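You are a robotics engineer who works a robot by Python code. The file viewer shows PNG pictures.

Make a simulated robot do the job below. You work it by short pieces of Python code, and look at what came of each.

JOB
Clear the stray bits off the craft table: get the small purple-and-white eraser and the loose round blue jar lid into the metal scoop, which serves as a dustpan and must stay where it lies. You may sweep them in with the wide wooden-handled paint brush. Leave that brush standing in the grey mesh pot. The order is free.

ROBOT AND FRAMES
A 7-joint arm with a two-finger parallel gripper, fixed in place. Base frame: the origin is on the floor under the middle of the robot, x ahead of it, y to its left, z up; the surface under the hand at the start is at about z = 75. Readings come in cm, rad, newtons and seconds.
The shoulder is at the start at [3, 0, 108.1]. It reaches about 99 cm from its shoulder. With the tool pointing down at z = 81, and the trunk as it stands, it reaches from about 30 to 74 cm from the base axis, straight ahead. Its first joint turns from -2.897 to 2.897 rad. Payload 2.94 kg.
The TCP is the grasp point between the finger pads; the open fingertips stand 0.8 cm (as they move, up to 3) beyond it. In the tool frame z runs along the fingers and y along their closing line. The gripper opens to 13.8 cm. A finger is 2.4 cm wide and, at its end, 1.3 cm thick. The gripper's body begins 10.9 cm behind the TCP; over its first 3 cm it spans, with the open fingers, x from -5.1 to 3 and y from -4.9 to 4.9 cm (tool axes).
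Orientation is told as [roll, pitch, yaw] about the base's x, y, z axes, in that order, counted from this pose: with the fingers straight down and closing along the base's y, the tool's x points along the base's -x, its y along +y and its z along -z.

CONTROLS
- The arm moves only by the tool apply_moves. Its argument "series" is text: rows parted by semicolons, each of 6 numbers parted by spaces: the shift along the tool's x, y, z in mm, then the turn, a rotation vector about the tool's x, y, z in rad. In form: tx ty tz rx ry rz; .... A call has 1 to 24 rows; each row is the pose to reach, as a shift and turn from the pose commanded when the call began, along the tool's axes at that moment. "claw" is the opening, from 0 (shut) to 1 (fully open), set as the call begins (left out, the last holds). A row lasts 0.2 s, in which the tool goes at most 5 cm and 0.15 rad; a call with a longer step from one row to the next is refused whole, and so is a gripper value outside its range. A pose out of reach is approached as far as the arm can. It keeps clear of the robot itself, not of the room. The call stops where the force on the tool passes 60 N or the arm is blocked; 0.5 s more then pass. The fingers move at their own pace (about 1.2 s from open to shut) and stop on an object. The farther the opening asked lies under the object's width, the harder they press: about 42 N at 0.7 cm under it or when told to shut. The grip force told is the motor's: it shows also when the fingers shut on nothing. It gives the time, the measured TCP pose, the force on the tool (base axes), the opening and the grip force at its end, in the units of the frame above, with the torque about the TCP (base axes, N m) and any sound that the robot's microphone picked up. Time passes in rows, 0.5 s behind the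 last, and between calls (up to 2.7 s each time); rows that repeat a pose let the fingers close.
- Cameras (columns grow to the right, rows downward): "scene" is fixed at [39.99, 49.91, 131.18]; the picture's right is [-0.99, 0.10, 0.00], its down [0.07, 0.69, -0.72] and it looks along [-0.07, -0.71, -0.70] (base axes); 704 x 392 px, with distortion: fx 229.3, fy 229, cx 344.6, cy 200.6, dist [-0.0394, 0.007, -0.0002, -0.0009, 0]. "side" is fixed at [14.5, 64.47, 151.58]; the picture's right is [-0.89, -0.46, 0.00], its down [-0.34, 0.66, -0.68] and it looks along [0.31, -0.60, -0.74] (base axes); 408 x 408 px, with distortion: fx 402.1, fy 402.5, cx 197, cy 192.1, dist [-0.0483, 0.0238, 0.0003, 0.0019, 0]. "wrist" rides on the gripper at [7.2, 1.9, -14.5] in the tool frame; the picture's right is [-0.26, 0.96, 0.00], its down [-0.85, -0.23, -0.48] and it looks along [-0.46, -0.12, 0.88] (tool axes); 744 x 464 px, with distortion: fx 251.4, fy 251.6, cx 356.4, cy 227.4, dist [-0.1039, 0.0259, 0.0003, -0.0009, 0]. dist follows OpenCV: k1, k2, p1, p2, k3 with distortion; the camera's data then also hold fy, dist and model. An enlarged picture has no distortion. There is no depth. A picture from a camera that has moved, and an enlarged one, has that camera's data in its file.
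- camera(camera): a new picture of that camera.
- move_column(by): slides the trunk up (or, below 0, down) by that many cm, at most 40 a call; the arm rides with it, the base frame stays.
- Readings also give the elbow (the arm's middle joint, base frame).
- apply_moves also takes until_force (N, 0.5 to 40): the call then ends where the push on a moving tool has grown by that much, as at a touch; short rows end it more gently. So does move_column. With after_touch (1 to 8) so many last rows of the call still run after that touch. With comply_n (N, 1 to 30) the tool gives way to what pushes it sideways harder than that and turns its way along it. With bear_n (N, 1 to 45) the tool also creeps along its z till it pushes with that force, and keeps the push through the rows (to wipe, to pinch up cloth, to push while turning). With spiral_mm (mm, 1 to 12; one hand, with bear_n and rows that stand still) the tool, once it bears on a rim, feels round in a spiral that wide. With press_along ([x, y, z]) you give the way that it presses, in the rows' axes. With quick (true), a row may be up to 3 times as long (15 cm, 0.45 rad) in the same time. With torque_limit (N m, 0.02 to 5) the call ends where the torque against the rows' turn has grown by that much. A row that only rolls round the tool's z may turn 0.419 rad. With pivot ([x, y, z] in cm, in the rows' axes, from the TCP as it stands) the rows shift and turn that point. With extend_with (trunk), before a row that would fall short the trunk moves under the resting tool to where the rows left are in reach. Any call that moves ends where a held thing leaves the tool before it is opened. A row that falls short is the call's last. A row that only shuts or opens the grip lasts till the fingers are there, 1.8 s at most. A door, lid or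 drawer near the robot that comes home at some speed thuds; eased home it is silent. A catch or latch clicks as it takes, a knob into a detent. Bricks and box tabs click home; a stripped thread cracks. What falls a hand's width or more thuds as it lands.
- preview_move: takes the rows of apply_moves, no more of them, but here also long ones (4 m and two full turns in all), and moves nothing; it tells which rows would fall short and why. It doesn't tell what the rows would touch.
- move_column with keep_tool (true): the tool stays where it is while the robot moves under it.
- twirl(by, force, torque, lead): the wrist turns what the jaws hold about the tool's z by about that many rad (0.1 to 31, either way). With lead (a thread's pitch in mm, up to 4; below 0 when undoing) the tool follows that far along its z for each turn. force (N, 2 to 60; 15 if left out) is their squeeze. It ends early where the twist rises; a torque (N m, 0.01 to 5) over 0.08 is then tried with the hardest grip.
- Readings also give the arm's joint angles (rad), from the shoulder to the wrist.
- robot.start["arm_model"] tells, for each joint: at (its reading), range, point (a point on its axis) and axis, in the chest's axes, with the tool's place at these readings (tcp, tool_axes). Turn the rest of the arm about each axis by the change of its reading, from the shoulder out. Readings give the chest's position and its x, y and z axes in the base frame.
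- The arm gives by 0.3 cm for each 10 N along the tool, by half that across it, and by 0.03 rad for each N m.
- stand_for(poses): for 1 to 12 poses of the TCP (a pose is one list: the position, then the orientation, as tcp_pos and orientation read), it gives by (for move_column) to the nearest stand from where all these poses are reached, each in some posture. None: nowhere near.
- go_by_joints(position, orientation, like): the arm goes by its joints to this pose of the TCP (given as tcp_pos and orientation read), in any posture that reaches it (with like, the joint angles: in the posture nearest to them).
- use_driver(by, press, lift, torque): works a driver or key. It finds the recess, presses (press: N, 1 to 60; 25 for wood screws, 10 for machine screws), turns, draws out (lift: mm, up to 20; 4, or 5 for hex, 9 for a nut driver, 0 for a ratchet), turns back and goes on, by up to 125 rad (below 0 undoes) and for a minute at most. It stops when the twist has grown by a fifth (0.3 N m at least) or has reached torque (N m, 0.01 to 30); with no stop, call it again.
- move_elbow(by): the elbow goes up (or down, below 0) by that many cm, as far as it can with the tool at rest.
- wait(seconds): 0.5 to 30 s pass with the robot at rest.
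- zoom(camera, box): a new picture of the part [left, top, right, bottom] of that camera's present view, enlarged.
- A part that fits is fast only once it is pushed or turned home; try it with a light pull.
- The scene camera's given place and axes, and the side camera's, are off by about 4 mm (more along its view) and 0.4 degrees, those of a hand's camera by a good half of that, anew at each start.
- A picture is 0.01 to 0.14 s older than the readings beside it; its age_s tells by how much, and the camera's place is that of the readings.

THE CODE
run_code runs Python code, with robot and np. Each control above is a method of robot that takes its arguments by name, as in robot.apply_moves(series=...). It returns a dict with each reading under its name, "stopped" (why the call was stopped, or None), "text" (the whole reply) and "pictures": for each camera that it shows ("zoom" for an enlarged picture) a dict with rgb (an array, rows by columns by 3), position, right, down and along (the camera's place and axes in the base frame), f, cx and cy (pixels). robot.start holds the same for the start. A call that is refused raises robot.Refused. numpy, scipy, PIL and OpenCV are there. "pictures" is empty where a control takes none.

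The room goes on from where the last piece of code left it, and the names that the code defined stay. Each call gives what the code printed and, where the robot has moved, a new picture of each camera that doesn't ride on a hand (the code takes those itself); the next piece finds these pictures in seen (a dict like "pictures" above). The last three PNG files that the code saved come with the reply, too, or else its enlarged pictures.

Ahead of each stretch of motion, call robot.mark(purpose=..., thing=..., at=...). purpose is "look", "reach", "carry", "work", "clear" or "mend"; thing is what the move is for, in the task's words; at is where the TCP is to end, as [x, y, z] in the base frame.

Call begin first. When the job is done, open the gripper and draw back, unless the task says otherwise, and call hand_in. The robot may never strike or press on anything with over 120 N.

Request:
begin()

```text
The code runs in /workdir/runs/start0.
time: 0.0
tcp_pos: [52.16, 4.25, 112.78]
orientation: [0.0, 0.001, 0.0]
ft_force: [0.1, 0.4, -0.6]
ft_torque: [0.0, 0.0, -0.02]
grip_width: 13.8
finger_force: 0.0
joint angles: [-0.119, 0.311, -0.04, 1.396, 0.012, 1.436, 0.079]
elbow: [17.26, 1.58, 141.23]
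trunk travel left (down, up): [-30.1, 15.3]
chest position: [-0.01, 0.11, 108.0]
chest axes: [[1.0, -0.0002, 0.0], [0.0002, 1.0, 0.0], [0.0, 0.0, 1.0]]
at 0 s; pictures: scene, side
```

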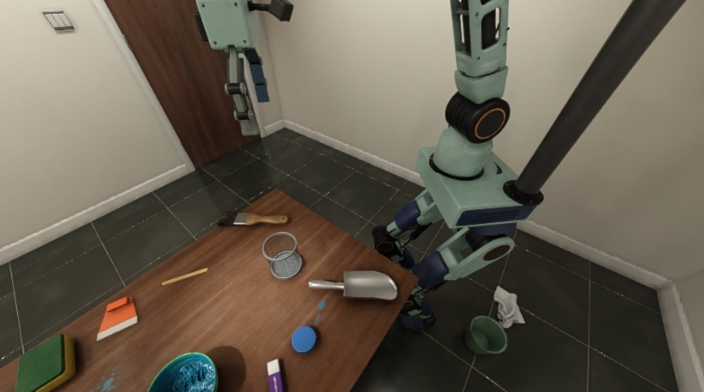

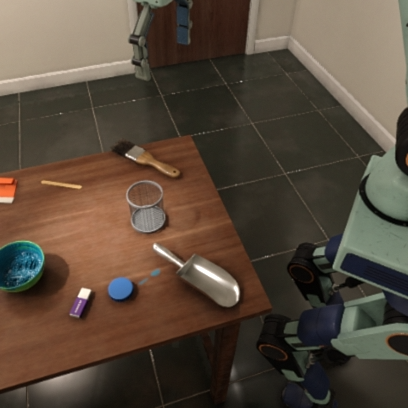

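```python
from PIL import Image
import cv2, json
print(robot.start.keys())
print(robot.start['arm_model'])
for k,v in robot.start['pictures'].items():
    print(k,{a:(b if a!='rgb' else b.shape) for a,b in v.items()})
def save(p,name):
    Image.fromarray(np.asarray(p['rgb']).astype(np.uint8)).save(name)
w=robot.camera(camera='wrist')
print(w['text'])
w0=w['pictures']['wrist']; save(w0,'w0.png')
print({a:(b if a!='rgb' else b.shape) for a,b in w0.items()})
z1=robot.zoom(camera='side',box=[50,210,270,340])['pictures']['zoom']; save(z1,'z1.png')
z2=robot.zoom(camera='scene',box=[240,240,420,392])['pictures']['zoom']; save(z2,'z2.png')
print({a:(b if a!='rgb' else b.shape) for a,b in z1.items()})
```

```text
dict_keys(['stopped', 'text', 'time', 'tcp_pos', 'orientation', 'ft_force', 'ft_torque', 'grip_width', 'finger_force', 'joint angles', 'elbow', 'trunk travel left (down, up)', 'chest position', 'chest axes', 'pictures', 'arm_model'])
{'at': [-0.11781, 0.31049, -0.03962, 1.39557, 0.01239, 1.43553, 0.07871], 'range': [[-2.86234, 2.86234], [-1.46608, 2.05949], [-2.56563, 2.56563], [0.03491, 2.56563], [-2.86234, 2.86234], [-2.00713, 2.00713], [-3.00197, 3.00197]], 'point': [[3.0, 0.0, -14.0], [3.0, 0.0, 0.0], [6.28, 0.39, 10.28], [17.17, 1.54, 33.23], [28.69, 2.49, 35.11], [52.2, 4.34, 31.91], [52.2, 4.34, 24.91]], 'axis': [[0.0, 0.0, -1.0], [-0.1176, 0.9931, 0.0], [0.3035, 0.0359, 0.9522], [-0.0801, 0.9967, -0.0121], [0.9878, 0.0777, -0.1348], [-0.0784, 0.9969, 0.0001], [0.0, 0.0001, -1.0]], 'slides': [False, False, False, False, False, False, False], 'tcp': [52.2, 4.34, 4.71], 'tool_axes': [[-1.0, 0.0002, 0.0], [0.0002, 1.0, 0.0001], [0.0, 0.0001, -1.0]]}
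scene {'position': array([ 39.99,  49.91, 131.18]), 'right': array([-0.9948,  0.1016,  0.    ]), 'down': array([ 0.0708,  0.6932, -0.7173]), 'along': array([-0.0729, -0.7135, -0.6968]), 'f': 229.3, 'cx': 344.6, 'cy': 200.6, 'fy': 229.0, 'dist': array([-0.0394,  0.007 , -0.0002, -0.0009,  0.    ]), 'model': 'radial', 'age_s': 0.026, 'rgb': (392, 704, 3)}
wrist {'position': array([ 45.1 ,   6.24, 127.17]), 'right': array([ 2.622e-01,  9.651e-01, -4.000e-04]), 'down': array([ 0.8486, -0.2303,  0.4763]), 'along': array([ 0.4596, -0.1252, -0.8793]), 'f': 251.4, 'cx': 356.4, 'cy': 227.4, 'fy': 251.6, 'dist': array([-0.1039,  0.0259,  0.0003, -0.0009,  0.    ]), 'model': 'radial', 'age_s': 0.032, 'rgb': (464, 744, 3)}
side {'position': array([ 14.5 ,  64.47, 151.58]), 'right': array([-0.8903, -0.4554,  0.    ]), 'down': array([-0.3356,  0.6561, -0.676 ]), 'along': array([ 0.3078, -0.6018, -0.7369]), 'f': 402.1, 'cx': 197.0, 'cy': 192.1, 'fy': 402.5, 'dist': array([-0.0483,  0.0238,  0.0003,  0.0019,  0.    ]), 'model': 'radial', 'age_s': 0.02, 'rgb': (408, 408, 3)}
taken
{'position': array([ 45.1 ,   6.24, 127.17]), 'right': array([ 2.622e-01,  9.651e-01, -4.000e-04]), 'down': array([ 0.8486, -0.2303,  0.4763]), 'along': array([ 0.4596, -0.1252, -0.8793]), 'f': 251.4, 'cx': 356.4, 'cy': 227.4, 'fy': 251.6, 'dist': array([-0.1039,  0.0259,  0.0003, -0.0009,  0.    ]), 'model': 'radial', 'age_s': 0.032, 'rgb': (464, 744, 3)}
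{'position': array([ 14.5 ,  64.47, 151.58]), 'right': array([-0.8903, -0.4554,  0.    ]), 'down': array([-0.3356,  0.6561, -0.676 ]), 'along': array([ 0.3078, -0.6018, -0.7369]), 'f': 737.6, 'cx': 273.3, 'cy': 50.3, 'age_s': 0.02, 'rgb': (408, 408, 3)}
at 0 s; pictures: w0.png, z1.png, z2.png
```

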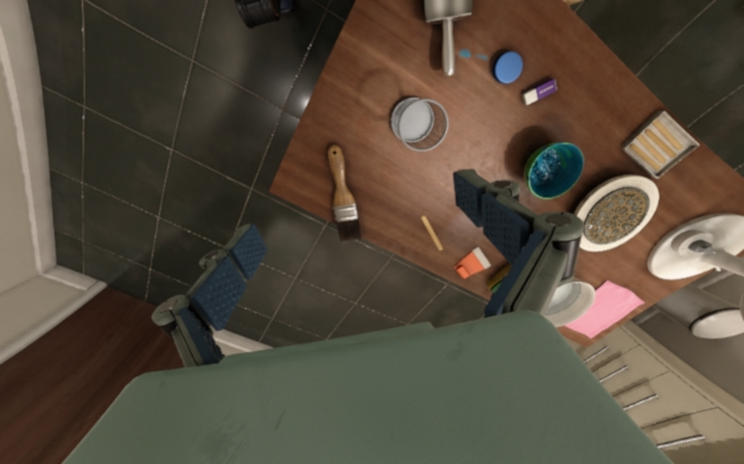

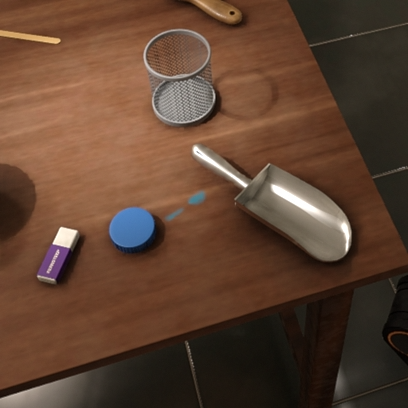

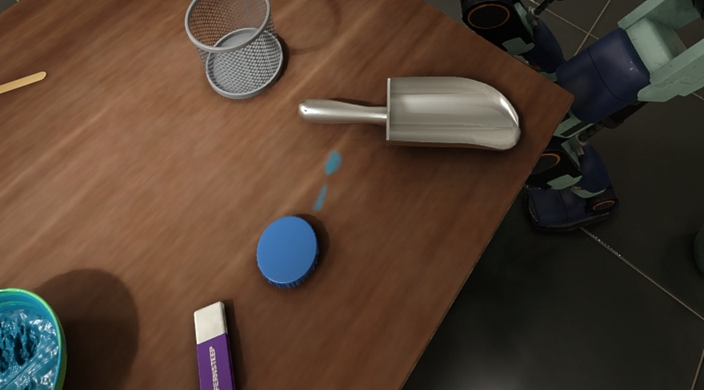

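```python
def zoom(cam,box,name):
    p=robot.zoom(camera=cam,box=box)['pictures']['zoom']; save(p,name); return p
def ray(p,u,v):
    x=(u-p['cx'])/p['f']; y=(v-p['cy'])/p.get('fy',p['f'])
    if 'dist' in p and p['dist'] is not None:
        K=np.array([[p['f'],0,p['cx']],[0,p.get('fy',p['f']),p['cy']],[0,0,1]])
        x,y=cv2.undistortPointsIter(np.array([[[u,v]]],float),K,np.array(p['dist'],float),None,None,(3,100,1e-9))[0,0]
    d=np.array(p['along'])+x*np.array(p['right'])+y*np.array(p['down'])
    return np.array(p['position'],float),d/np.linalg.norm(d)
def onz(p,u,v,z):
    o,d=ray(p,u,v); return o+d*(z-o[2])/d[2]
def tri(*obs):
    A=np.zeros((3,3));b=np.zeros(3);R=[]
    for p,u,v in obs:
        o,d=ray(p,u,v);M=np.eye(3)-np.outer(d,d);A+=M;b+=M@o;R.append((o,M))
    X=np.linalg.solve(A,b)
    return X.round(2),[round(float(np.linalg.norm(M@(X-o))),2) for o,M in R]
def proj(p,X):
    X=np.atleast_2d(np.array(X,float))-np.array(p['position'])
    z=X@np.array(p['along']);x=X@np.array(p['right'])/z;y=X@np.array(p['down'])/z
    if 'dist' in p and p['dist'] is not None:
        k1,k2,p1,p2,k3=p['dist'];r2=x*x+y*y;s=1+k1*r2+k2*r2**2+k3*r2**3
        x,y=x*s+2*p1*x*y+p2*(r2+2*x*x),y*s+p1*(r2+2*y*y)+2*p2*x*y
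    return np.stack([p['cx']+p['f']*x,p['cy']+p.get('fy',p['f'])*y],1)
sc_scoop=zoom('scene',[300,252,410,314],'a.png')
sd_scoop=zoom('side',[148,225,248,325],'b.png')
Image.open('b.png').resize((816,816),Image.LANCZOS).save('b.png')
wr_scoop=zoom('wrist',[400,0,580,112],'c.png')
```

```text
at 0 s; pictures: a.png, b.png, c.png
```

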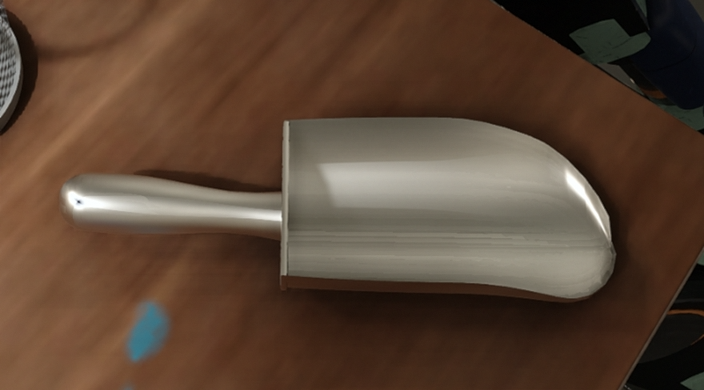

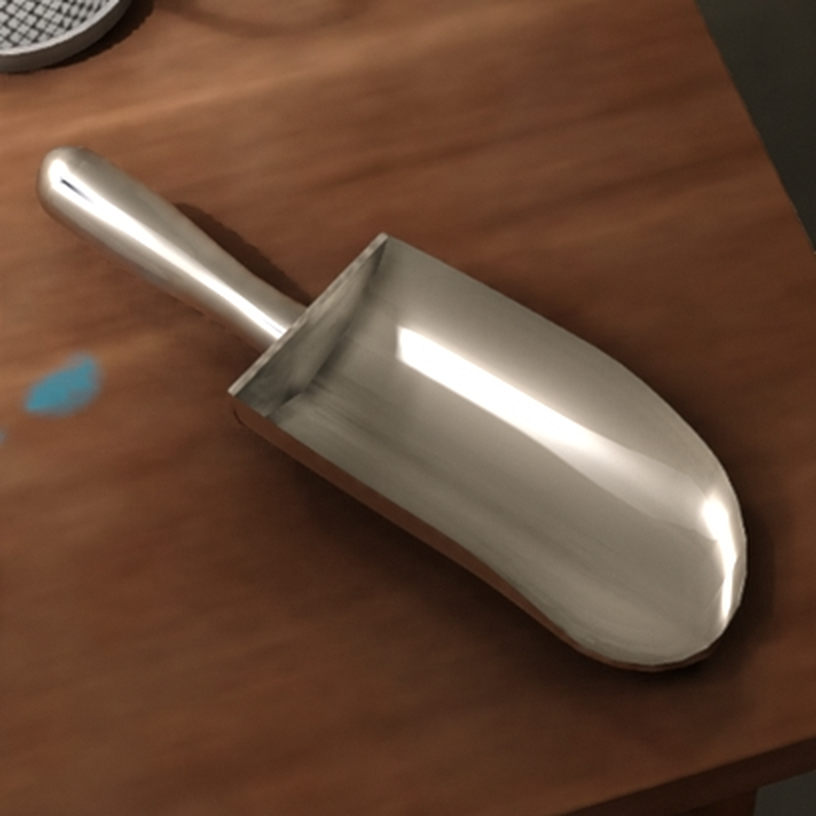

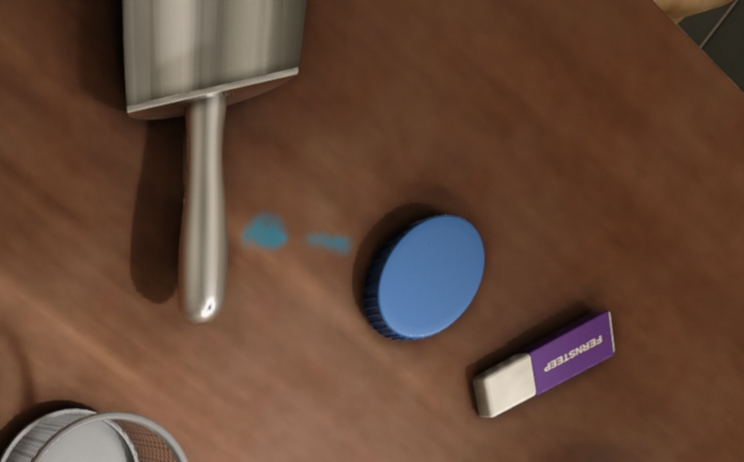

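```python
print('back corner far',tri((sc_scoop,287,121),(sd_scoop,386/2,235/2),(wr_scoop,128,109)))
print('back corner near',tri((sc_scoop,284,276),(sd_scoop,231/2,392/2),(wr_scoop,298,71)))
print('paint',tri((sc_scoop,148,332),(sd_scoop,65/2,386/2),(wr_scoop,265,232)))
print('handle end',tri((sc_scoop,60,200),(sd_scoop,46/2,162/2),(wr_scoop,201,322)))
print('tip',tri((sc_scoop,614,250),(sd_scoop,736/2,612/2)))
sc_le=zoom('scene',[235,318,365,392],'a.png')
sd_le=zoom('side',[62,255,142,335],'b.png')
Image.open('b.png').resize((816,816),Image.LANCZOS).save('b.png')
wr_le=zoom('wrist',[465,40,589,117],'c.png')
```

```text
back corner far (array([37.13, 20.55, 77.37]), [0.25, 0.32, 0.21])
back corner near (array([38.  , 27.43, 78.68]), [0.33, 0.39, 0.24])
paint (array([43.31, 27.36, 74.77]), [0.36, 0.44, 0.3])
handle end (array([46.35, 22.99, 77.62]), [0.35, 0.44, 0.36])
tip (array([24.75, 26.87, 77.23]), [0.51, 0.51])
at 0 s; pictures: a.png, b.png, c.png
```

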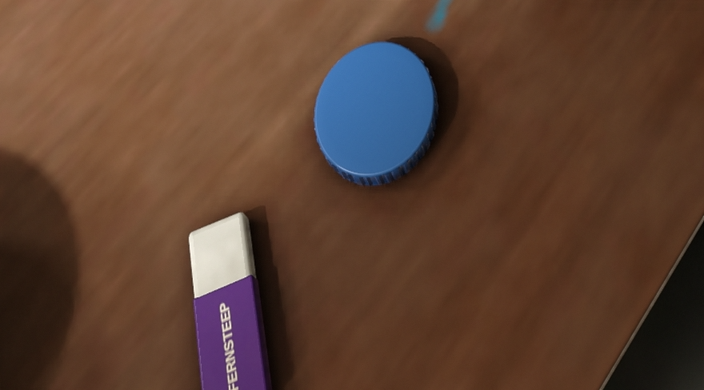

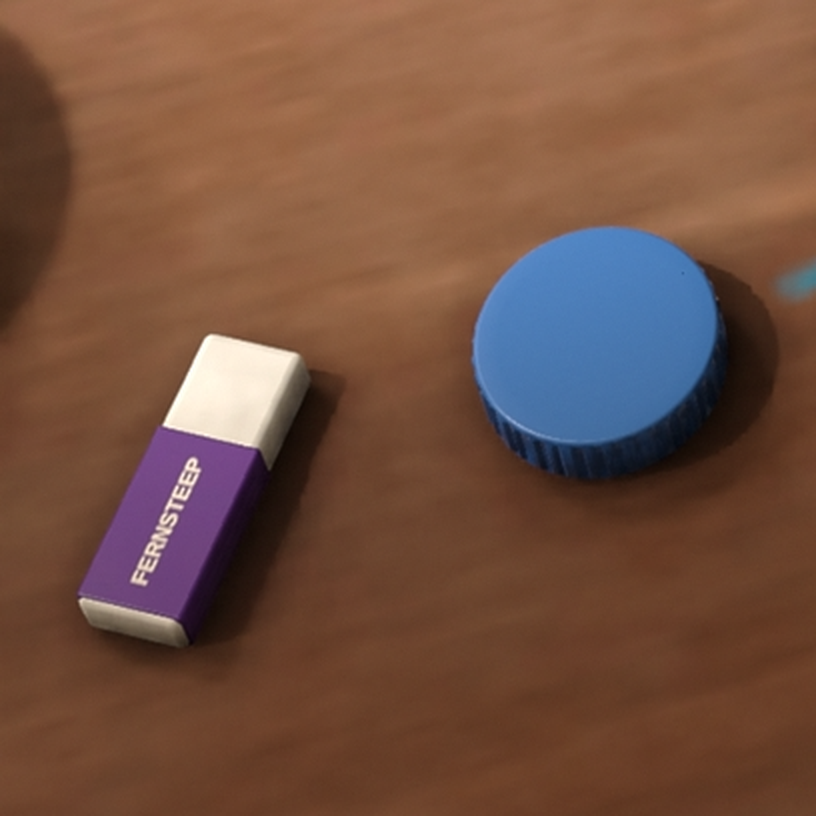

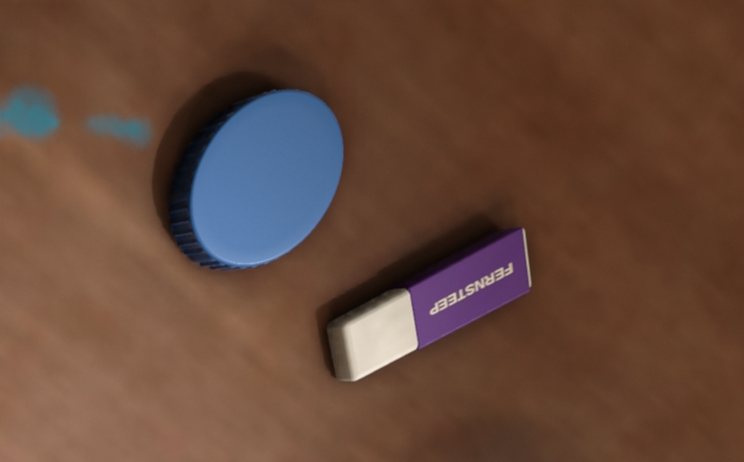

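```python
print('lid',tri((sc_le,375,108),(sd_le,596/2,335/2),(wr_le,267,177)))
print('er sleeve corner +x',tri((sc_le,194,298),(sd_le,162/2,426/2),(wr_le,418,349)))
print('er sleeve corner -x',tri((sc_le,252,276),(sd_le,258/2,448/2),(wr_le,409,290)))
print('er end +x',tri((sd_le,79/2,596/2),(wr_le,529,290)))
print('er end -x',tri((sd_le,180/2,621/2),(wr_le,523,229)))
print('er white +x',tri((sc_le,189,234),(sd_le,208/2,334/2),(wr_le,352,381)))
print('er white -x',tri((sc_le,244,212),(sd_le,300/2,354/2),(wr_le,340,323)))
for p,pts in ((sd_le,[(474/2,350/2),(718/2,320/2),(610/2,226/2),(580/2,444/2)]),(sc_le,[(315,118),(435,100),(383,42),(367,175)]),(wr_le,[(192,215),(343,150),(295,90),(235,265)])):
    print([onz(p,u,v,76.3).round(2) for u,v in pts])
sc_b=zoom('scene',[205,190,305,246],'a.png')
sd_b=zoom('side',[105,120,190,205],'b.png')
Image.open('b.png').resize((816,816),Image.LANCZOS).save('b.png')
wr_b=zoom('wrist',[255,136,435,248],'c.png')
```

```text
lid (array([47.38, 34.72, 76.16]), [0.38, 0.49, 0.36])
er sleeve corner +x (array([54.28, 40.45, 75.85]), [0.41, 0.5, 0.33])
er sleeve corner -x (array([52.17, 39.96, 75.86]), [0.47, 0.53, 0.31])
er end +x (array([53.41, 43.88, 76.07]), [0.37, 0.37])
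er end -x (array([51.34, 43.39, 76.08]), [0.32, 0.32])
er white +x (array([54.8, 38.3, 75.7]), [0.43, 0.53, 0.36])
er white -x (array([52.73, 37.77, 75.7 ]), [0.45, 0.58, 0.39])
[array([49.89, 36.  , 76.3 ]), array([45.76, 33.11, 76.3 ]), array([49.04, 32.28, 76.3 ]), array([46.71, 36.77, 76.3 ])]
[array([49.73, 35.24, 76.3 ]), array([44.66, 35.08, 76.3 ]), array([46.92, 32.57, 76.3 ]), array([47.47, 37.53, 76.3 ])]
[array([47.56, 31.9 , 76.3 ]), array([46.98, 36.84, 76.3 ]), array([44.83, 35.18, 76.3 ]), array([49.5 , 33.39, 76.3 ])]
at 0 s; pictures: a.png, b.png, c.png
```

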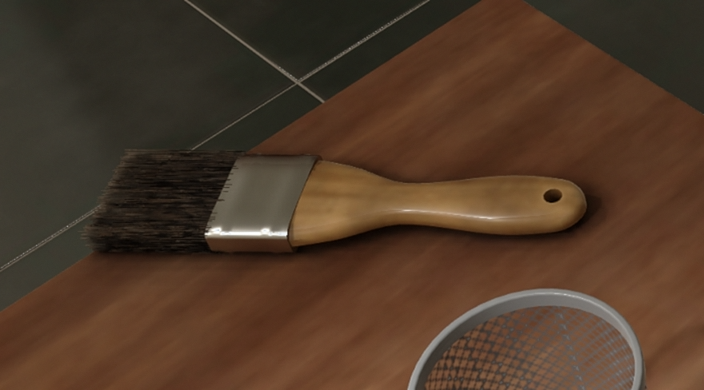

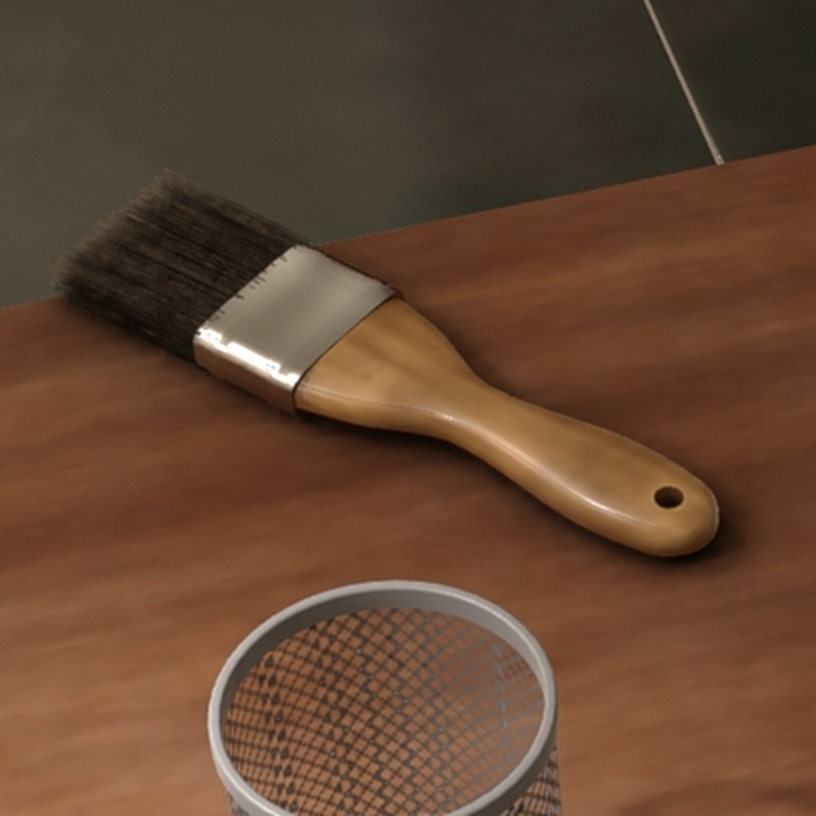

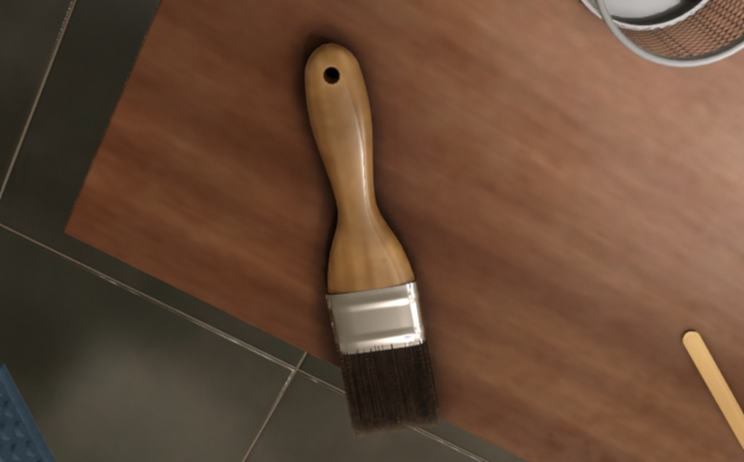

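```python
print('hole',tri((sc_b,552,196),(sd_b,668/2,497/2),(wr_b,331,75)))
print('end',tri((sc_b,586,205),(sd_b,714/2,532/2),(wr_b,328,42)))
print('ferrule h -y',tri((sc_b,319,156),(sd_b,396/2,290/2),(wr_b,328,294)))
print('ferrule h +y',tri((sc_b,288,236),(sd_b,297/2,388/2),(wr_b,414,282)))
print('ferrule b -y',tri((sc_b,240,155),(sd_b,299/2,244/2),(wr_b,340,354)))
print('ferrule b +y',tri((sc_b,205,234),(sd_b,195/2,335/2),(wr_b,424,342)))
for u,v in [(352,434),(438,422),(337,205),(377,200),(305,95),(369,90),(66,233)]:
    print((u,v),onz(wr_b,u,v,75.7).round(2))
sc_p=zoom('scene',[230,225,338,285],'a.png')
sd_p=zoom('side',[112,172,182,242],'b.png')
Image.open('b.png').resize((816,816),Image.LANCZOS).save('b.png')
wr_p=zoom('wrist',[358,85,482,162],'c.png')
```

```text
hole (array([54.48, -0.72, 76.09]), [0.29, 0.29, 0.29])
end (array([52.97, -0.47, 75.6 ]), [0.32, 0.29, 0.24])
ferrule h -y (array([65.78, -4.49, 76.1 ]), [0.35, 0.39, 0.34])
ferrule h +y (array([66.33,  0.23, 75.87]), [0.36, 0.38, 0.25])
ferrule b -y (array([69.56, -5.  , 76.  ]), [0.34, 0.38, 0.34])
ferrule b +y (array([70.05, -0.17, 76.  ]), [0.38, 0.42, 0.32])
(352, 434) [74.65 -5.99 75.7 ]
(438, 422) [75.19 -0.81 75.7 ]
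(337, 205) [60.79 -2.58 75.7 ]
(377, 200) [61.09 -0.46 75.7 ]
(305, 95) [54.86 -2.41 75.7 ]
(369, 90) [55.47  0.77 75.7 ]
(66, 233) [ 58.47 -17.14  75.7 ]
at 0 s; pictures: a.png, b.png, c.png
```

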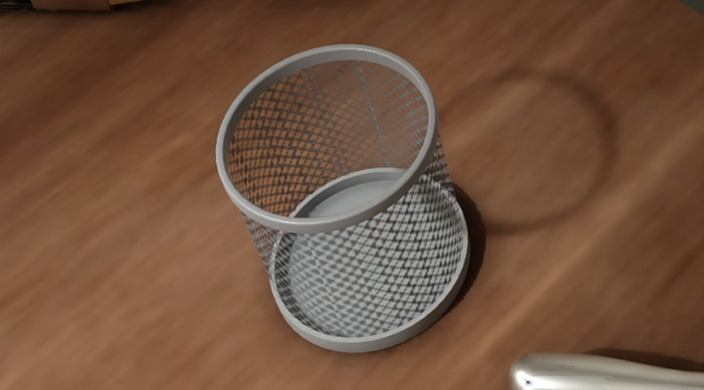

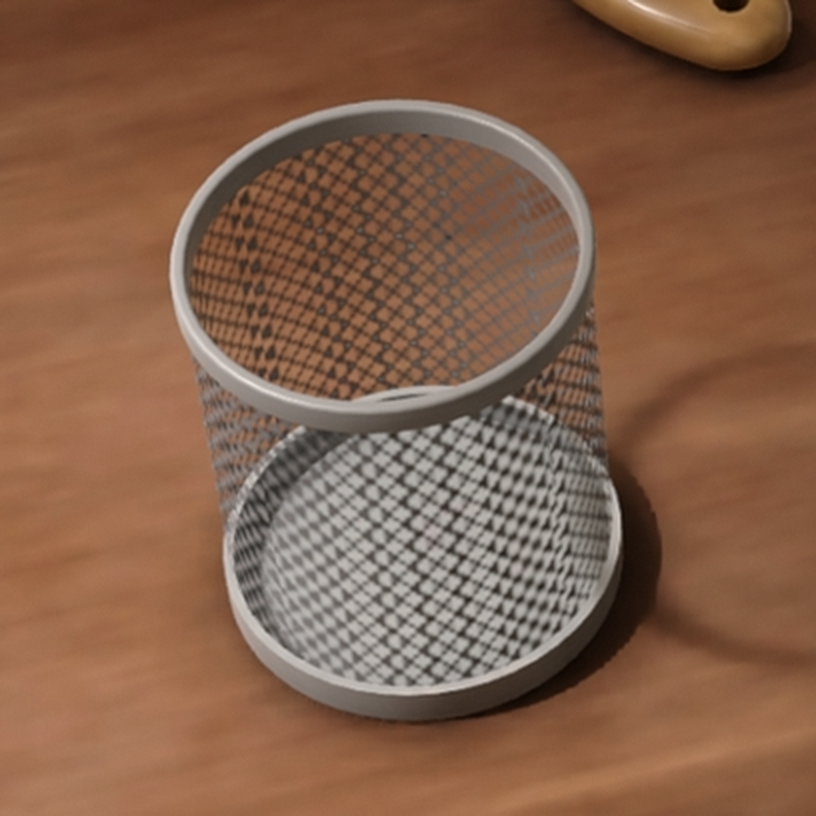

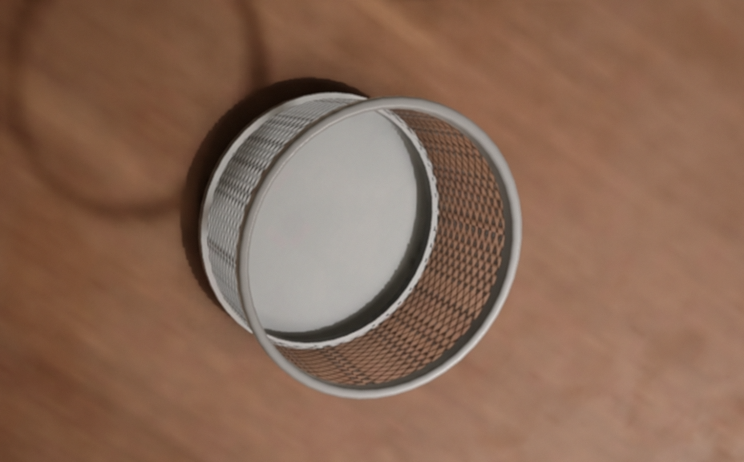

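```python
from scipy.optimize import least_squares
from scipy.spatial.transform import Rotation as Rot
for p in (sc_scoop,sc_le,sc_b,sc_p): p['cam']='scene'
for p in (sd_scoop,sd_le,sd_b,sd_p): p['cam']='side'
for p in (wr_scoop,wr_le,wr_b,wr_p,w0): p['cam']='wrist'
OBS={
'bcf':[(sc_scoop,287,121),(sd_scoop,386/2,235/2),(wr_scoop,128,109)],
'bcn':[(sc_scoop,284,276),(sd_scoop,231/2,392/2),(wr_scoop,298,71)],
'paint':[(sc_scoop,148,332),(sd_scoop,65/2,386/2),(wr_scoop,265,232)],
'lid':[(sc_le,375,108),(sd_le,596/2,335/2),(wr_le,267,177)],
'es1':[(sc_le,194,298),(sd_le,162/2,426/2),(wr_le,418,349)],
'es2':[(sc_le,252,276),(sd_le,258/2,448/2),(wr_le,409,290)],
'ee1':[(sd_le,79/2,596/2),(wr_le,529,290)],
'ee2':[(sd_le,180/2,621/2),(wr_le,523,229)],
'ew1':[(sc_le,189,234),(sd_le,208/2,334/2),(wr_le,352,381)],
'ew2':[(sc_le,244,212),(sd_le,300/2,354/2),(wr_le,340,323)],
'hole':[(sc_b,552,196),(sd_b,668/2,497/2),(wr_b,331,75)],
'fh-':[(sc_b,319,156),(sd_b,396/2,290/2),(wr_b,328,294)],
'fh+':[(sc_b,288,236),(sd_b,297/2,388/2),(wr_b,414,282)],
'fb-':[(sc_b,240,155),(sd_b,299/2,244/2),(wr_b,340,354)],
'fb+':[(sc_b,205,234),(sd_b,195/2,335/2),(wr_b,424,342)],
'rim':[(sc_p,326,135),(sd_p,383/2,256/2),(wr_p,381,248)],
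}
CORR={c:np.zeros(6) for c in('scene','side','wrist')}
def cor(p,C=None):
    c=(C or CORR)[p['cam']]
    M=np.stack([p['right'],p['down'],p['along']],1)
    M2=M@Rot.from_rotvec(c[3:]).as_matrix()
    q=dict(p); q['position']=np.array(p['position'])+M@c[:3]; q['right'],q['down'],q['along']=M2.T
    return q
def ba():
    names=list(OBS); X0=np.array([tri(*OBS[n])[0] for n in names])
    def f(x):
        C={c:x[6*i:6*i+6] for i,c in enumerate(('scene','side','wrist'))}
        r=[]
        for c in C:
            s=0.55 if c=='wrist' else 1
            r+=list(C[c]/(s*np.array([.25,.25,.4,.004,.004,.004])))
        for i,n in enumerate(names):
            for p,u,v in OBS[n]:
                r+=list((proj(cor(p,C),x[18+3*i:21+3*i])[0]-[u,v])/p['f']/0.0012)
        return np.array(r)
    s=least_squares(f,np.r_[np.zeros(18),X0.ravel()],loss='soft_l1',f_scale=2)
    for i,c in enumerate(('scene','side','wrist')): CORR[c]=s.x[6*i:6*i+6]; print(c,CORR[c].round(4))
    P={n:s.x[18+3*i:21+3*i] for i,n in enumerate(names)}
    for n in P: print(n,P[n].round(2),tri(*[(cor(p),u,v) for p,u,v in OBS[n]])[1])
    return P
P=ba()
def fitcircle(obs,x0):
    def f(x): return [np.linalg.norm(onz(cor(p),u,v,x[2])[:2]-x[:2])-x[3] for p,u,v in obs]
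    s=least_squares(f,x0); return s.x.round(2),np.round(s.fun,2)
print(fitcircle([(wr_p,238,270),(wr_p,522,230),(wr_p,395,97),(wr_p,362,399),(sd_p,171/2,265/2),(sd_p,594/2,240/2),(sd_p,395/2,100/2),(sd_p,365/2,413/2),(sc_p,217,150),(sc_p,436,112),(sc_p,345,45),(sc_p,308,225)],[53,15,84,4]))
print(fitcircle([(wr_p,201,235),(wr_p,439,205),(wr_p,330,92),(wr_p,305,349),(sd_p,224/2,550/2),(sd_p,621/2,520/2),(sd_p,425/2,386/2),(sd_p,400/2,696/2),(sc_p,269,270),(sc_p,468,235),(sc_p,385,168),(sc_p,350,341)],[53,15,75,4]))
print(fitcircle([(sd_le,474/2,350/2),(sd_le,718/2,320/2),(sd_le,610/2,226/2),(sd_le,580/2,444/2)]+[(sc_le,u,v) for u,v in [(315,118),(435,100),(383,42),(367,175)]]+[(wr_le,u,v) for u,v in [(192,215),(343,150),(295,90),(235,265)]],[47,35,76,2.5]))
```

```text
scene [ 0.0024 -0.0218  0.5379 -0.0006  0.0025  0.0076]
side [ 0.223   0.2027 -0.0018 -0.002   0.0009 -0.0067]
wrist [ 0.0533  0.0988 -0.0769  0.0004  0.0005  0.0008]
bcf [36.99 20.55 77.21] [0.03, 0.02, 0.03]
bcn [37.86 27.44 78.52] [0.03, 0.01, 0.03]
paint [43.14 27.35 74.6 ] [0.02, 0.03, 0.02]
lid [47.22 34.7  76.03] [0.02, 0.03, 0.05]
es1 [54.13 40.39 75.76] [0.03, 0.03, 0.02]
es2 [52.03 39.91 75.72] [0.06, 0.01, 0.05]
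ee1 [53.21 44.12 75.71] [0.0, 0.0]
ee2 [51.15 43.63 75.74] [0.04, 0.04]
ew1 [54.65 38.25 75.58] [0.01, 0.01, 0.02]
ew2 [52.56 37.72 75.54] [0.04, 0.09, 0.05]
hole [54.31 -0.76 75.87] [0.02, 0.02, 0.01]
fh- [65.56 -4.5  75.96] [0.02, 0.02, 0.01]
fh+ [66.14  0.25 75.78] [0.02, 0.1, 0.09]
fb- [69.31 -4.98 75.94] [0.03, 0.03, 0.0]
fb+ [69.82 -0.15 75.93] [0.02, 0.05, 0.03]
rim [52.28 15.79 84.17] [0.09, 0.04, 0.09]
(array([52.36, 15.67, 84.25,  4.1 ]), array([ 0.02,  0.04, -0.02,  0.04, -0.  , -0.01, -0.01,  0.01, -0.04,
        0.02, -0.  , -0.03]))
(array([52.33, 15.7 , 75.49,  4.12]), array([-0.01,  0.04, -0.01,  0.04, -0.02,  0.01, -0.03,  0.04,  0.02,
        0.01, -0.01, -0.09]))
(array([47.26, 34.65, 76.05,  2.52]), array([ 0.02, -0.02, -0.  ,  0.02,  0.  ,  0.04, -0.  , -0.04, -0.02,
       -0.01, -0.01,  0.02]))
at 0 s; pictures: none, as the robot has not moved
```

```python
def Z(cam,box,name,scale=1,gamma=1):
    p=robot.zoom(camera=cam,box=box)['pictures']['zoom']; p['cam']=cam
    im=np.asarray(p['rgb']).astype(np.uint8)
    if gamma!=1: im=(255*(im/255.)**gamma).astype(np.uint8)
    if scale!=1:
        im=cv2.resize(im,None,fx=scale,fy=scale,interpolation=cv2.INTER_CUBIC)
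        p['f']*=scale; p['cx']=(p['cx']+.5)*scale-.5; p['cy']=(p['cy']+.5)*scale-.5
    p['rgb']=im; save(p,name); return p
def draw(p,lines,name,col=(0,255,0)):
    im=np.ascontiguousarray(np.asarray(p['rgb']).astype(np.uint8)).copy()
    for L in lines:
        uv=proj(cor(p),L)
        if len(uv)==1: cv2.circle(im,tuple(int(round(a)) for a in uv[0]),3,(255,0,0),1)
        else: cv2.polylines(im,[(uv*16).round().astype(np.int32)],False,col,1,cv2.LINE_AA,4)
    Image.fromarray(im).save(name)
sA=Z('side',[172,240,246,314],'a.png',2,0.7)
sB=Z('scene',[312,260,429,325],'b.png',1.5,0.7)
sC=Z('wrist',[390,0,514,77],'c.png',1,0.7)
B0=(P['bcf']+P['bcn'])/2; ey=P['bcn']-P['bcf']; hw=np.linalg.norm(ey)/2; ey/=2*hw
ex=np.cross([0,0,1],ey); ex/=np.linalg.norm(ex); ez=np.cross(ey,ex)
print(B0,hw,ex,ey,ez)
t=np.linspace(0,np.pi,30)
arc=lambda s,d=3.3: B0+s*ex+np.outer(np.cos(t),ey)*hw-np.outer(np.sin(t),ez)*d
L=[arc(0),arc(7),[B0+hw*ey,B0+hw*ey+13*ex],[B0-hw*ey,B0-hw*ey+13*ex],[B0-3.3*ez,B0-3.3*ez+13*ex]]
draw(sA,L,'a.png');draw(sB,L,'b.png');draw(sC,L,'c.png')
```

```text
[37.42349057 23.99301461 77.86453093] 3.532597841176356 [-0.9919995   0.12624182  0.        ] [0.12404218 0.97471488 0.18586136] [-0.02346348 -0.18437438  0.98257598]
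at 0 s; pictures: a.png, b.png, c.png
```

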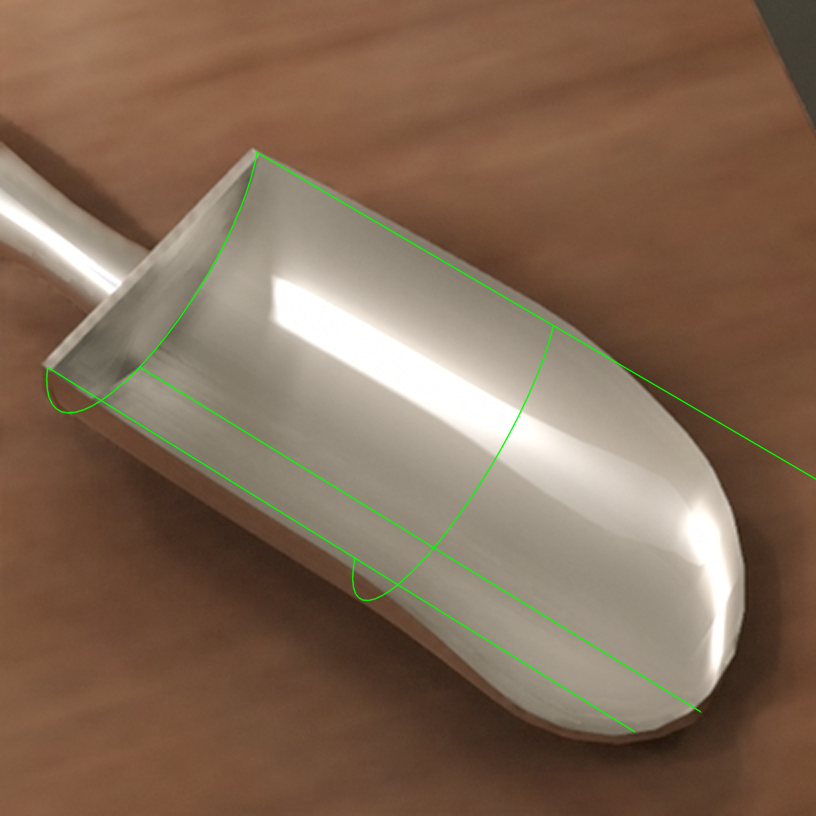

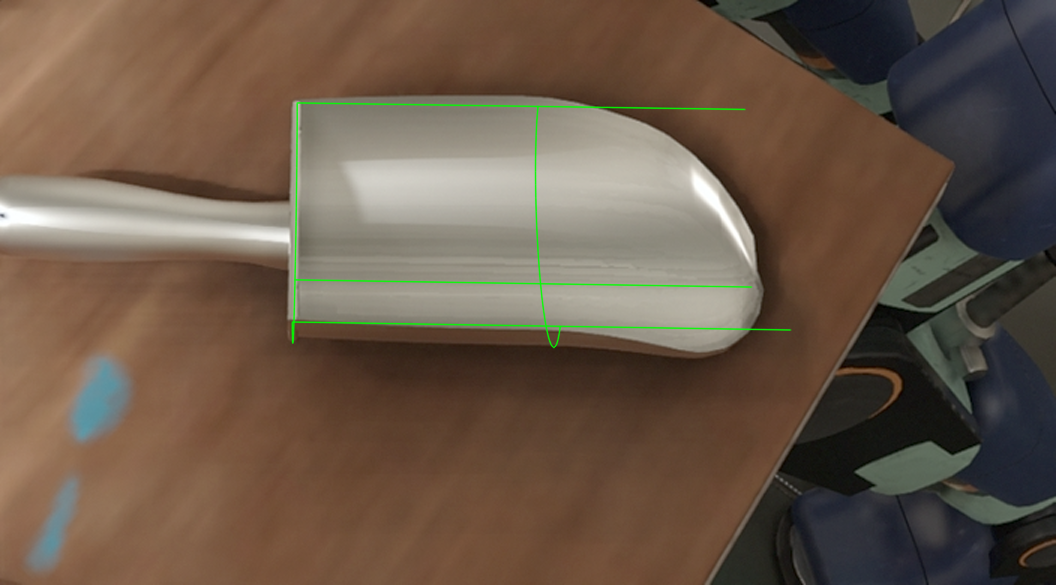

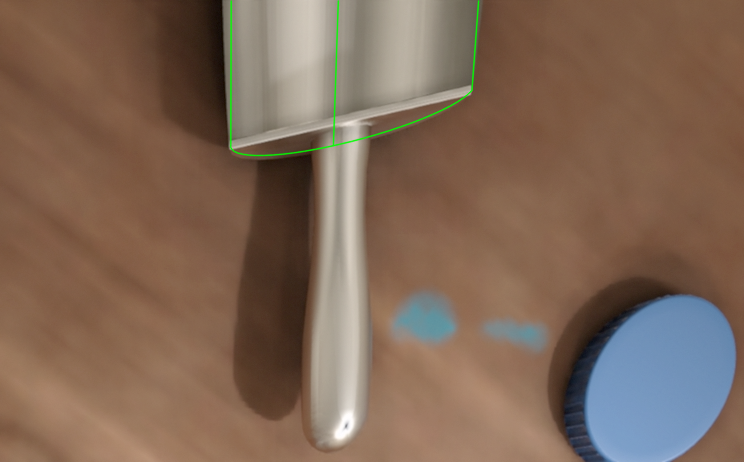

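```python
from scipy.spatial.transform import Slerp
R0=np.diag([-1.,1,-1])
def Rrpy(o): return Rot.from_euler('xyz',o).as_matrix()@R0
def rpy(R): return Rot.from_matrix(R@R0.T).as_euler('xyz')
def Rd(yaw,pitch=0,roll=0): return Rrpy(np.radians([roll,pitch,yaw]))
cmd={'p':np.array(robot.start['tcp_pos'],float),'R':Rrpy(robot.start['orientation'])}
def plan(pts,R1=None,step=4.0,astep=0.12,rwin=(0,1),blend=4.0,nmin=2,hold=0):
    """smooth path from the commanded pose through pts (corners rounded), eased at both ends"""
    W=[cmd['p']]+[np.array(p,float) for p in pts]; D=[W[0]]
    for i in range(1,len(W)-1):
        a,b,c=W[i-1:i+2]; r1=min(blend,np.linalg.norm(b-a)*.5); r2=min(blend,np.linalg.norm(c-b)*.5)
        s=b+(a-b)/np.linalg.norm(a-b)*r1; e=b+(c-b)/np.linalg.norm(c-b)*r2
        for t in np.linspace(0,1,15): D.append((1-t)**2*s+2*t*(1-t)*b+t*t*e)
    D.append(W[-1]); D=np.array(D); S=np.r_[0,np.cumsum(np.linalg.norm(np.diff(D,axis=0),axis=1)+1e-9)]
    R1=cmd['R'] if R1 is None else R1
    sl=Slerp([0,1],Rot.from_matrix([cmd['R'],R1]))
    def ease(t,a=0.25):
        v=1/(1-a); return np.where(t<a,v*t*t/(2*a),np.where(t>1-a,1-v*(1-t)**2/(2*a),v*(t-a/2)))
    for n in range(nmin,80):
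        u=ease(np.linspace(0,1,n+1))
        ps=np.stack([np.interp(u*S[-1],S,D[:,k]) for k in range(3)],1)
        w=np.clip((u-rwin[0])/(rwin[1]-rwin[0]),0,1); Rs=sl(np.clip(ease(w,0.1),0,1))
        if np.linalg.norm(np.diff(ps,axis=0),axis=1).max()<=step and (Rs[:-1].inv()*Rs[1:]).magnitude().max()<=astep: break
    out=list(zip(ps[1:],Rs.as_matrix()[1:]))
    return out+[out[-1]]*hold
def rows(poses):
    o=[]
    for p,R in poses:
        t=cmd['R'].T@(p-cmd['p'])*10; r=Rot.from_matrix(cmd['R'].T@R).as_rotvec()
        o.append(' '.join('%.2f'%a for a in t)+' '+' '.join('%.5f'%a for a in r))
    return '; '.join(o)
def run(poses,**kw):
    global last
    r=robot.apply_moves(series=rows(poses),**kw); last=r
    if r['stopped'] or np.linalg.norm(np.array(r['tcp_pos'])-poses[-1][0])>0.6:
        cmd['p']=np.array(r['tcp_pos'],float); cmd['R']=Rrpy(r['orientation']); print('!! short of aim',poses[-1][0])
    else: cmd['p'],cmd['R']=poses[-1][0].copy(),poses[-1][1].copy()
    print(r['text']); print('cmd',cmd['p'].round(2),rpy(cmd['R']).round(3))
    return r
EC=(P['ee1']+P['ee2']+P['ew1']+P['ew2'])/4
ed=(P['ee1']+P['ee2']-P['ew1']-P['ew2'])/2
eyaw=np.degrees(np.arctan2(ed[1],ed[0]))-180
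print(EC,np.linalg.norm(ed),eyaw)
s0=dict(robot.start['pictures']['scene'],cam='scene'); d0=dict(robot.start['pictures']['side'],cam='side')
print('bowl',onz(cor(w0),555,170,80),'box',onz(cor(w0),660,145,77),'lamp',onz(cor(w0),700,245,76))
pl=plan([[EC[0],EC[1]-3,96],[EC[0],EC[1],83]],Rd(eyaw),rwin=(0,.9),blend=10,step=4.5)
print(len(pl)); print(robot.preview_move(series=rows(pl))['text'])
print(robot.stand_for(poses=[[EC[0],EC[1],78,0,0,np.radians(eyaw)],[33.6,24.5,79,0,0,-0.126],[28,25.2,79,0,0,1.445],[47.2,34.7,78,0,0,.66]])['text'])
```

```text
[52.89249008 40.92779519 75.64110033] 6.058392163001846 -76.40292984885896
bowl [67.68770863 41.8767369  80.        ] box [69.1811017  66.73401513 77.        ] lamp [101.5745892   87.38903312  76.        ]
19
every row is in reach
by: 0.0
at 0 s; pictures: scene, side
```

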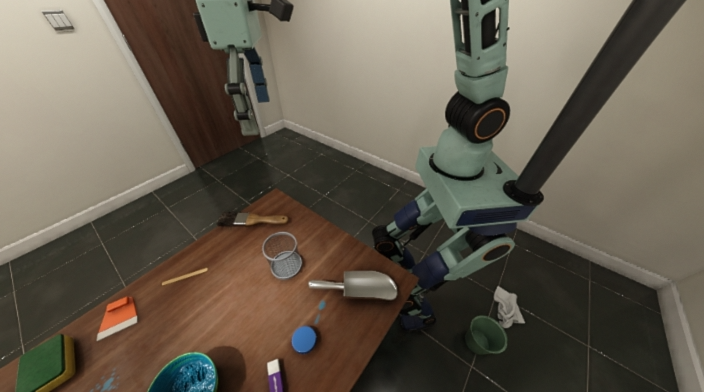

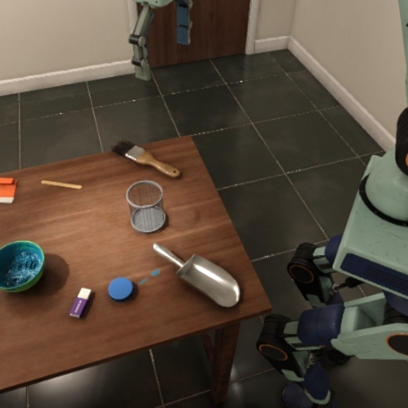

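```python
robot.mark(purpose='reach',thing='purple-and-white eraser',at=[float(EC[0]),float(EC[1]),78.0])
r=run(pl,claw=0.33)
w1=robot.camera(camera='wrist')['pictures']['wrist']; w1['cam']='wrist'; save(w1,'a.png')
uv=proj(cor(d0),[EC[0],EC[1],79])[0]; print(uv)
sd1=Z('side',[int(uv[0]-40),int(uv[1]-40),int(uv[0]+40),int(uv[1]+40)],'b.png',2,0.7)
uv=proj(cor(w1),[EC[0],EC[1],78])[0]; print(uv)
wz1=Z('wrist',[int(uv[0]-93),int(uv[1]-58),int(uv[0]+93),int(uv[1]+58)],'c.png',1,0.8)
```

```text
time: 4.2
tcp_pos: [52.92, 41.08, 82.95]
orientation: [0.004, -0.002, -1.331]
ft_force: [-0.1, -0.1, 0.7]
ft_torque: [-0.02, 0.0, -0.04]
grip_width: 4.55
finger_force: 0.1
joint angles: [-0.764, 1.016, -0.148, 1.07, 0.14, 1.065, 1.948]
elbow: [26.84, 21.87, 124.62]
joints allow a turn about the tool's z of: [1.222, -5.411]
trunk travel left (down, up): [-30.1, 15.3]
chest position: [-0.01, 0.11, 108.0]
chest axes: [[1.0, 0.0, 0.0], [0.0, 1.0, 0.0], [0.0, 0.0, 1.0]]
cmd [52.89 40.93 83.  ] [ 0.     0.    -1.333]
[ 77.2326202  293.63635981]
[356.27019206 193.7250411 ]
at 4 s; pictures: scene, side, a.png, b.png, c.png
```

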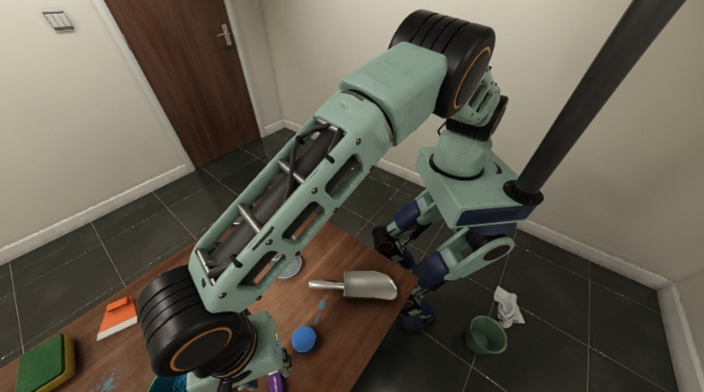

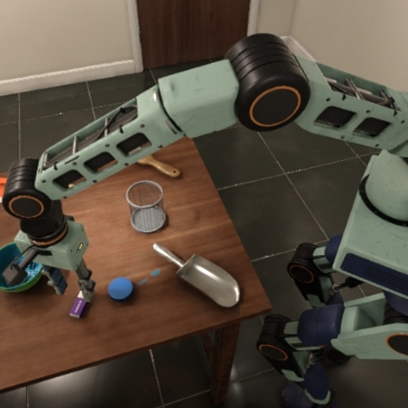

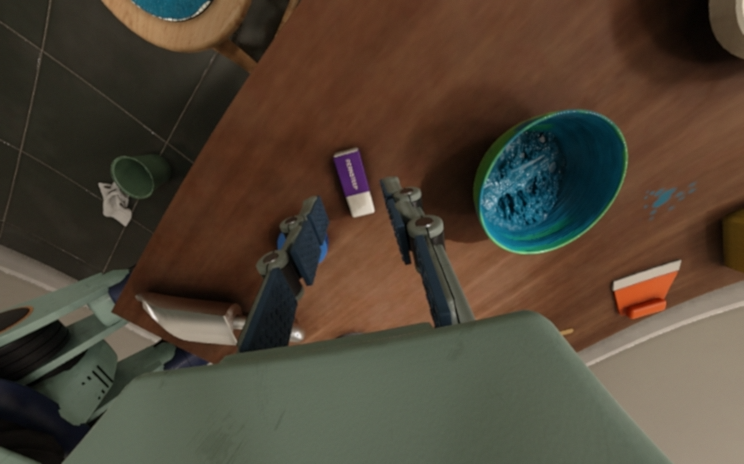

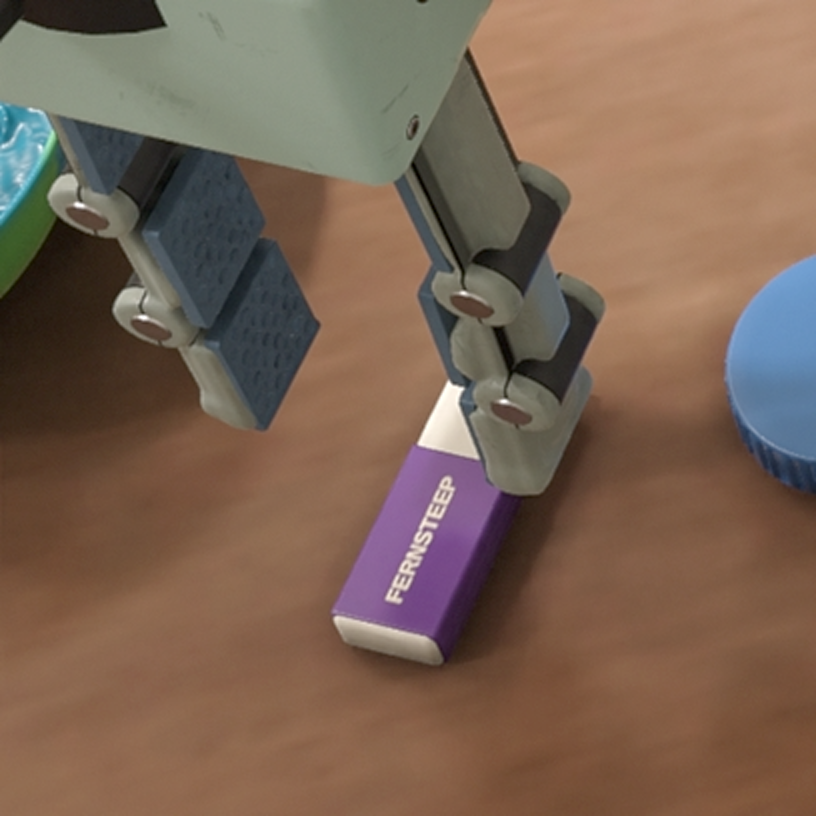

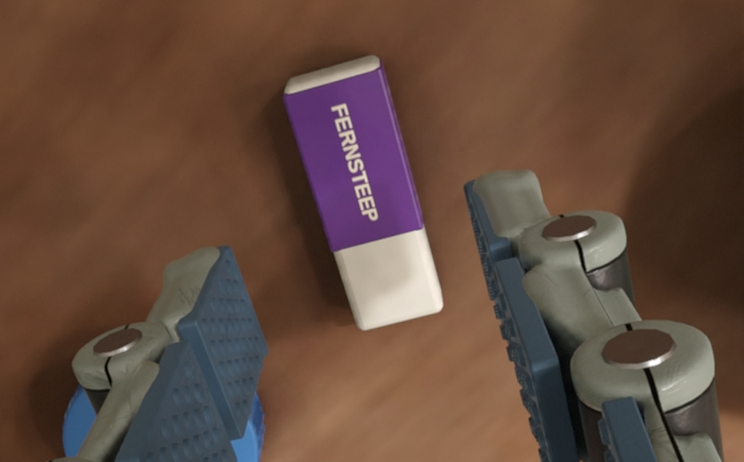

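```python
OBS['es1']+=[(wz1,422,228),(sd1,417,446)]
OBS['es2']+=[(wz1,332,251)]
OBS['ee1']+=[(wz1,379,68),(sd1,333,613)]
OBS['ee2']+=[(wz1,285,95),(sd1,435,638)]
OBS['ew1']+=[(wz1,441,311)]
OBS['ew2']+=[(wz1,360,330)]
OBS['tipA']=[(wz1,464,185),(sd1,265,431)]
OBS['pinA']=[(wz1,568,227),(sd1,150,327)]
OBS['pinA2']=[(wz1,638,348),(sd1,87,214)]
OBS['pinB']=[(wz1,117,341),(sd1,511,410)]
P=ba()
def intool(X,r=None):
    r=r or last; return (Rrpy(r['orientation']).T@(np.array(X)-np.array(r['tcp_pos']))).round(2)
for n in('tipA','pinA','pinA2','pinB'): print(n,intool(P[n]))
def onplane(p,u,v,n,X):
    o,d=ray(cor(p),u,v); return o+d*((np.array(X)-o)@n)/(d@n)
Rt=Rrpy(last['orientation']); T=np.array(last['tcp_pos'])
print(intool(onplane(wz1,464,185,Rt[:,1],T+Rt[:,1]*2.275)),intool(onplane(wz1,229,247,Rt[:,1],T-Rt[:,1]*2.275)),intool(onplane(wz1,268,349,Rt[:,1],T-Rt[:,1]*2.275)))
print(intool(onplane(wz1,464,185,Rt[:,0],T+Rt[:,0]*1.2)),intool(onplane(wz1,229,247,Rt[:,0],T+Rt[:,0]*1.2)),intool(onplane(wz1,534,171,Rt[:,0],T+Rt[:,0]*1.2)))
EC=(P['ee1']+P['ee2']+P['ew1']+P['ew2'])/4;print(EC)
```

```text
scene [ 2.070e-02 -5.370e-02  5.712e-01  1.000e-04  2.700e-03  7.700e-03]
side [ 0.2267  0.191   0.0891 -0.0014  0.0011 -0.0066]
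wrist [ 0.0748  0.078  -0.1053  0.0008  0.0007  0.0007]
bcf [36.96 20.55 77.37] [0.04, 0.02, 0.03]
bcn [37.84 27.42 78.68] [0.03, 0.01, 0.03]
paint [43.1  27.33 74.78] [0.02, 0.03, 0.02]
lid [47.16 34.66 76.2 ] [0.02, 0.03, 0.05]
es1 [54.07 40.36 75.88] [0.04, 0.02, 0.03, 0.01, 0.03]
es2 [51.94 39.86 75.9 ] [0.05, 0.01, 0.05, 0.02]
ee1 [53.15 44.06 75.87] [0.01, 0.01, 0.01, 0.03]
ee2 [51.07 43.55 75.91] [0.03, 0.05, 0.01, 0.03]
ew1 [54.55 38.18 75.8 ] [0.02, 0.03, 0.02, 0.04]
ew2 [52.51 37.67 75.72] [0.05, 0.09, 0.06, 0.01]
hole [54.23 -0.69 76.08] [0.02, 0.02, 0.01]
fh- [65.43 -4.41 76.18] [0.02, 0.02, 0.01]
fh+ [66.01  0.32 75.99] [0.02, 0.1, 0.09]
fb- [69.17 -4.89 76.16] [0.02, 0.02, 0.0]
fb+ [69.68 -0.08 76.14] [0.02, 0.05, 0.03]
rim [52.21 15.8  84.32] [0.09, 0.04, 0.09]
tipA [54.66 42.76 80.09] [0.03, 0.03]
pinA [55.9  43.26 83.76] [0.0, 0.0]
pinA2 [55.98 43.28 87.76] [0.01, 0.01]
pinB [48.83 41.5  83.68] [0.01, 0.01]
tipA [1.22 2.08 2.87]
pinA [ 1.41  3.41 -0.8 ]
pinA2 [ 1.4   3.51 -4.8 ]
pinB [ 1.38 -3.87 -0.75]
[-7.88  2.28 30.  ] [ 1.55 -2.28  1.85] [-0.66 -2.28  1.97]
[1.2  2.08 2.93] [ 1.2  -2.54  2.89] [1.2  3.37 2.7 ]
[52.82183605 40.86391602 75.82647081]
at 4 s; pictures: none, as the robot has not moved
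```

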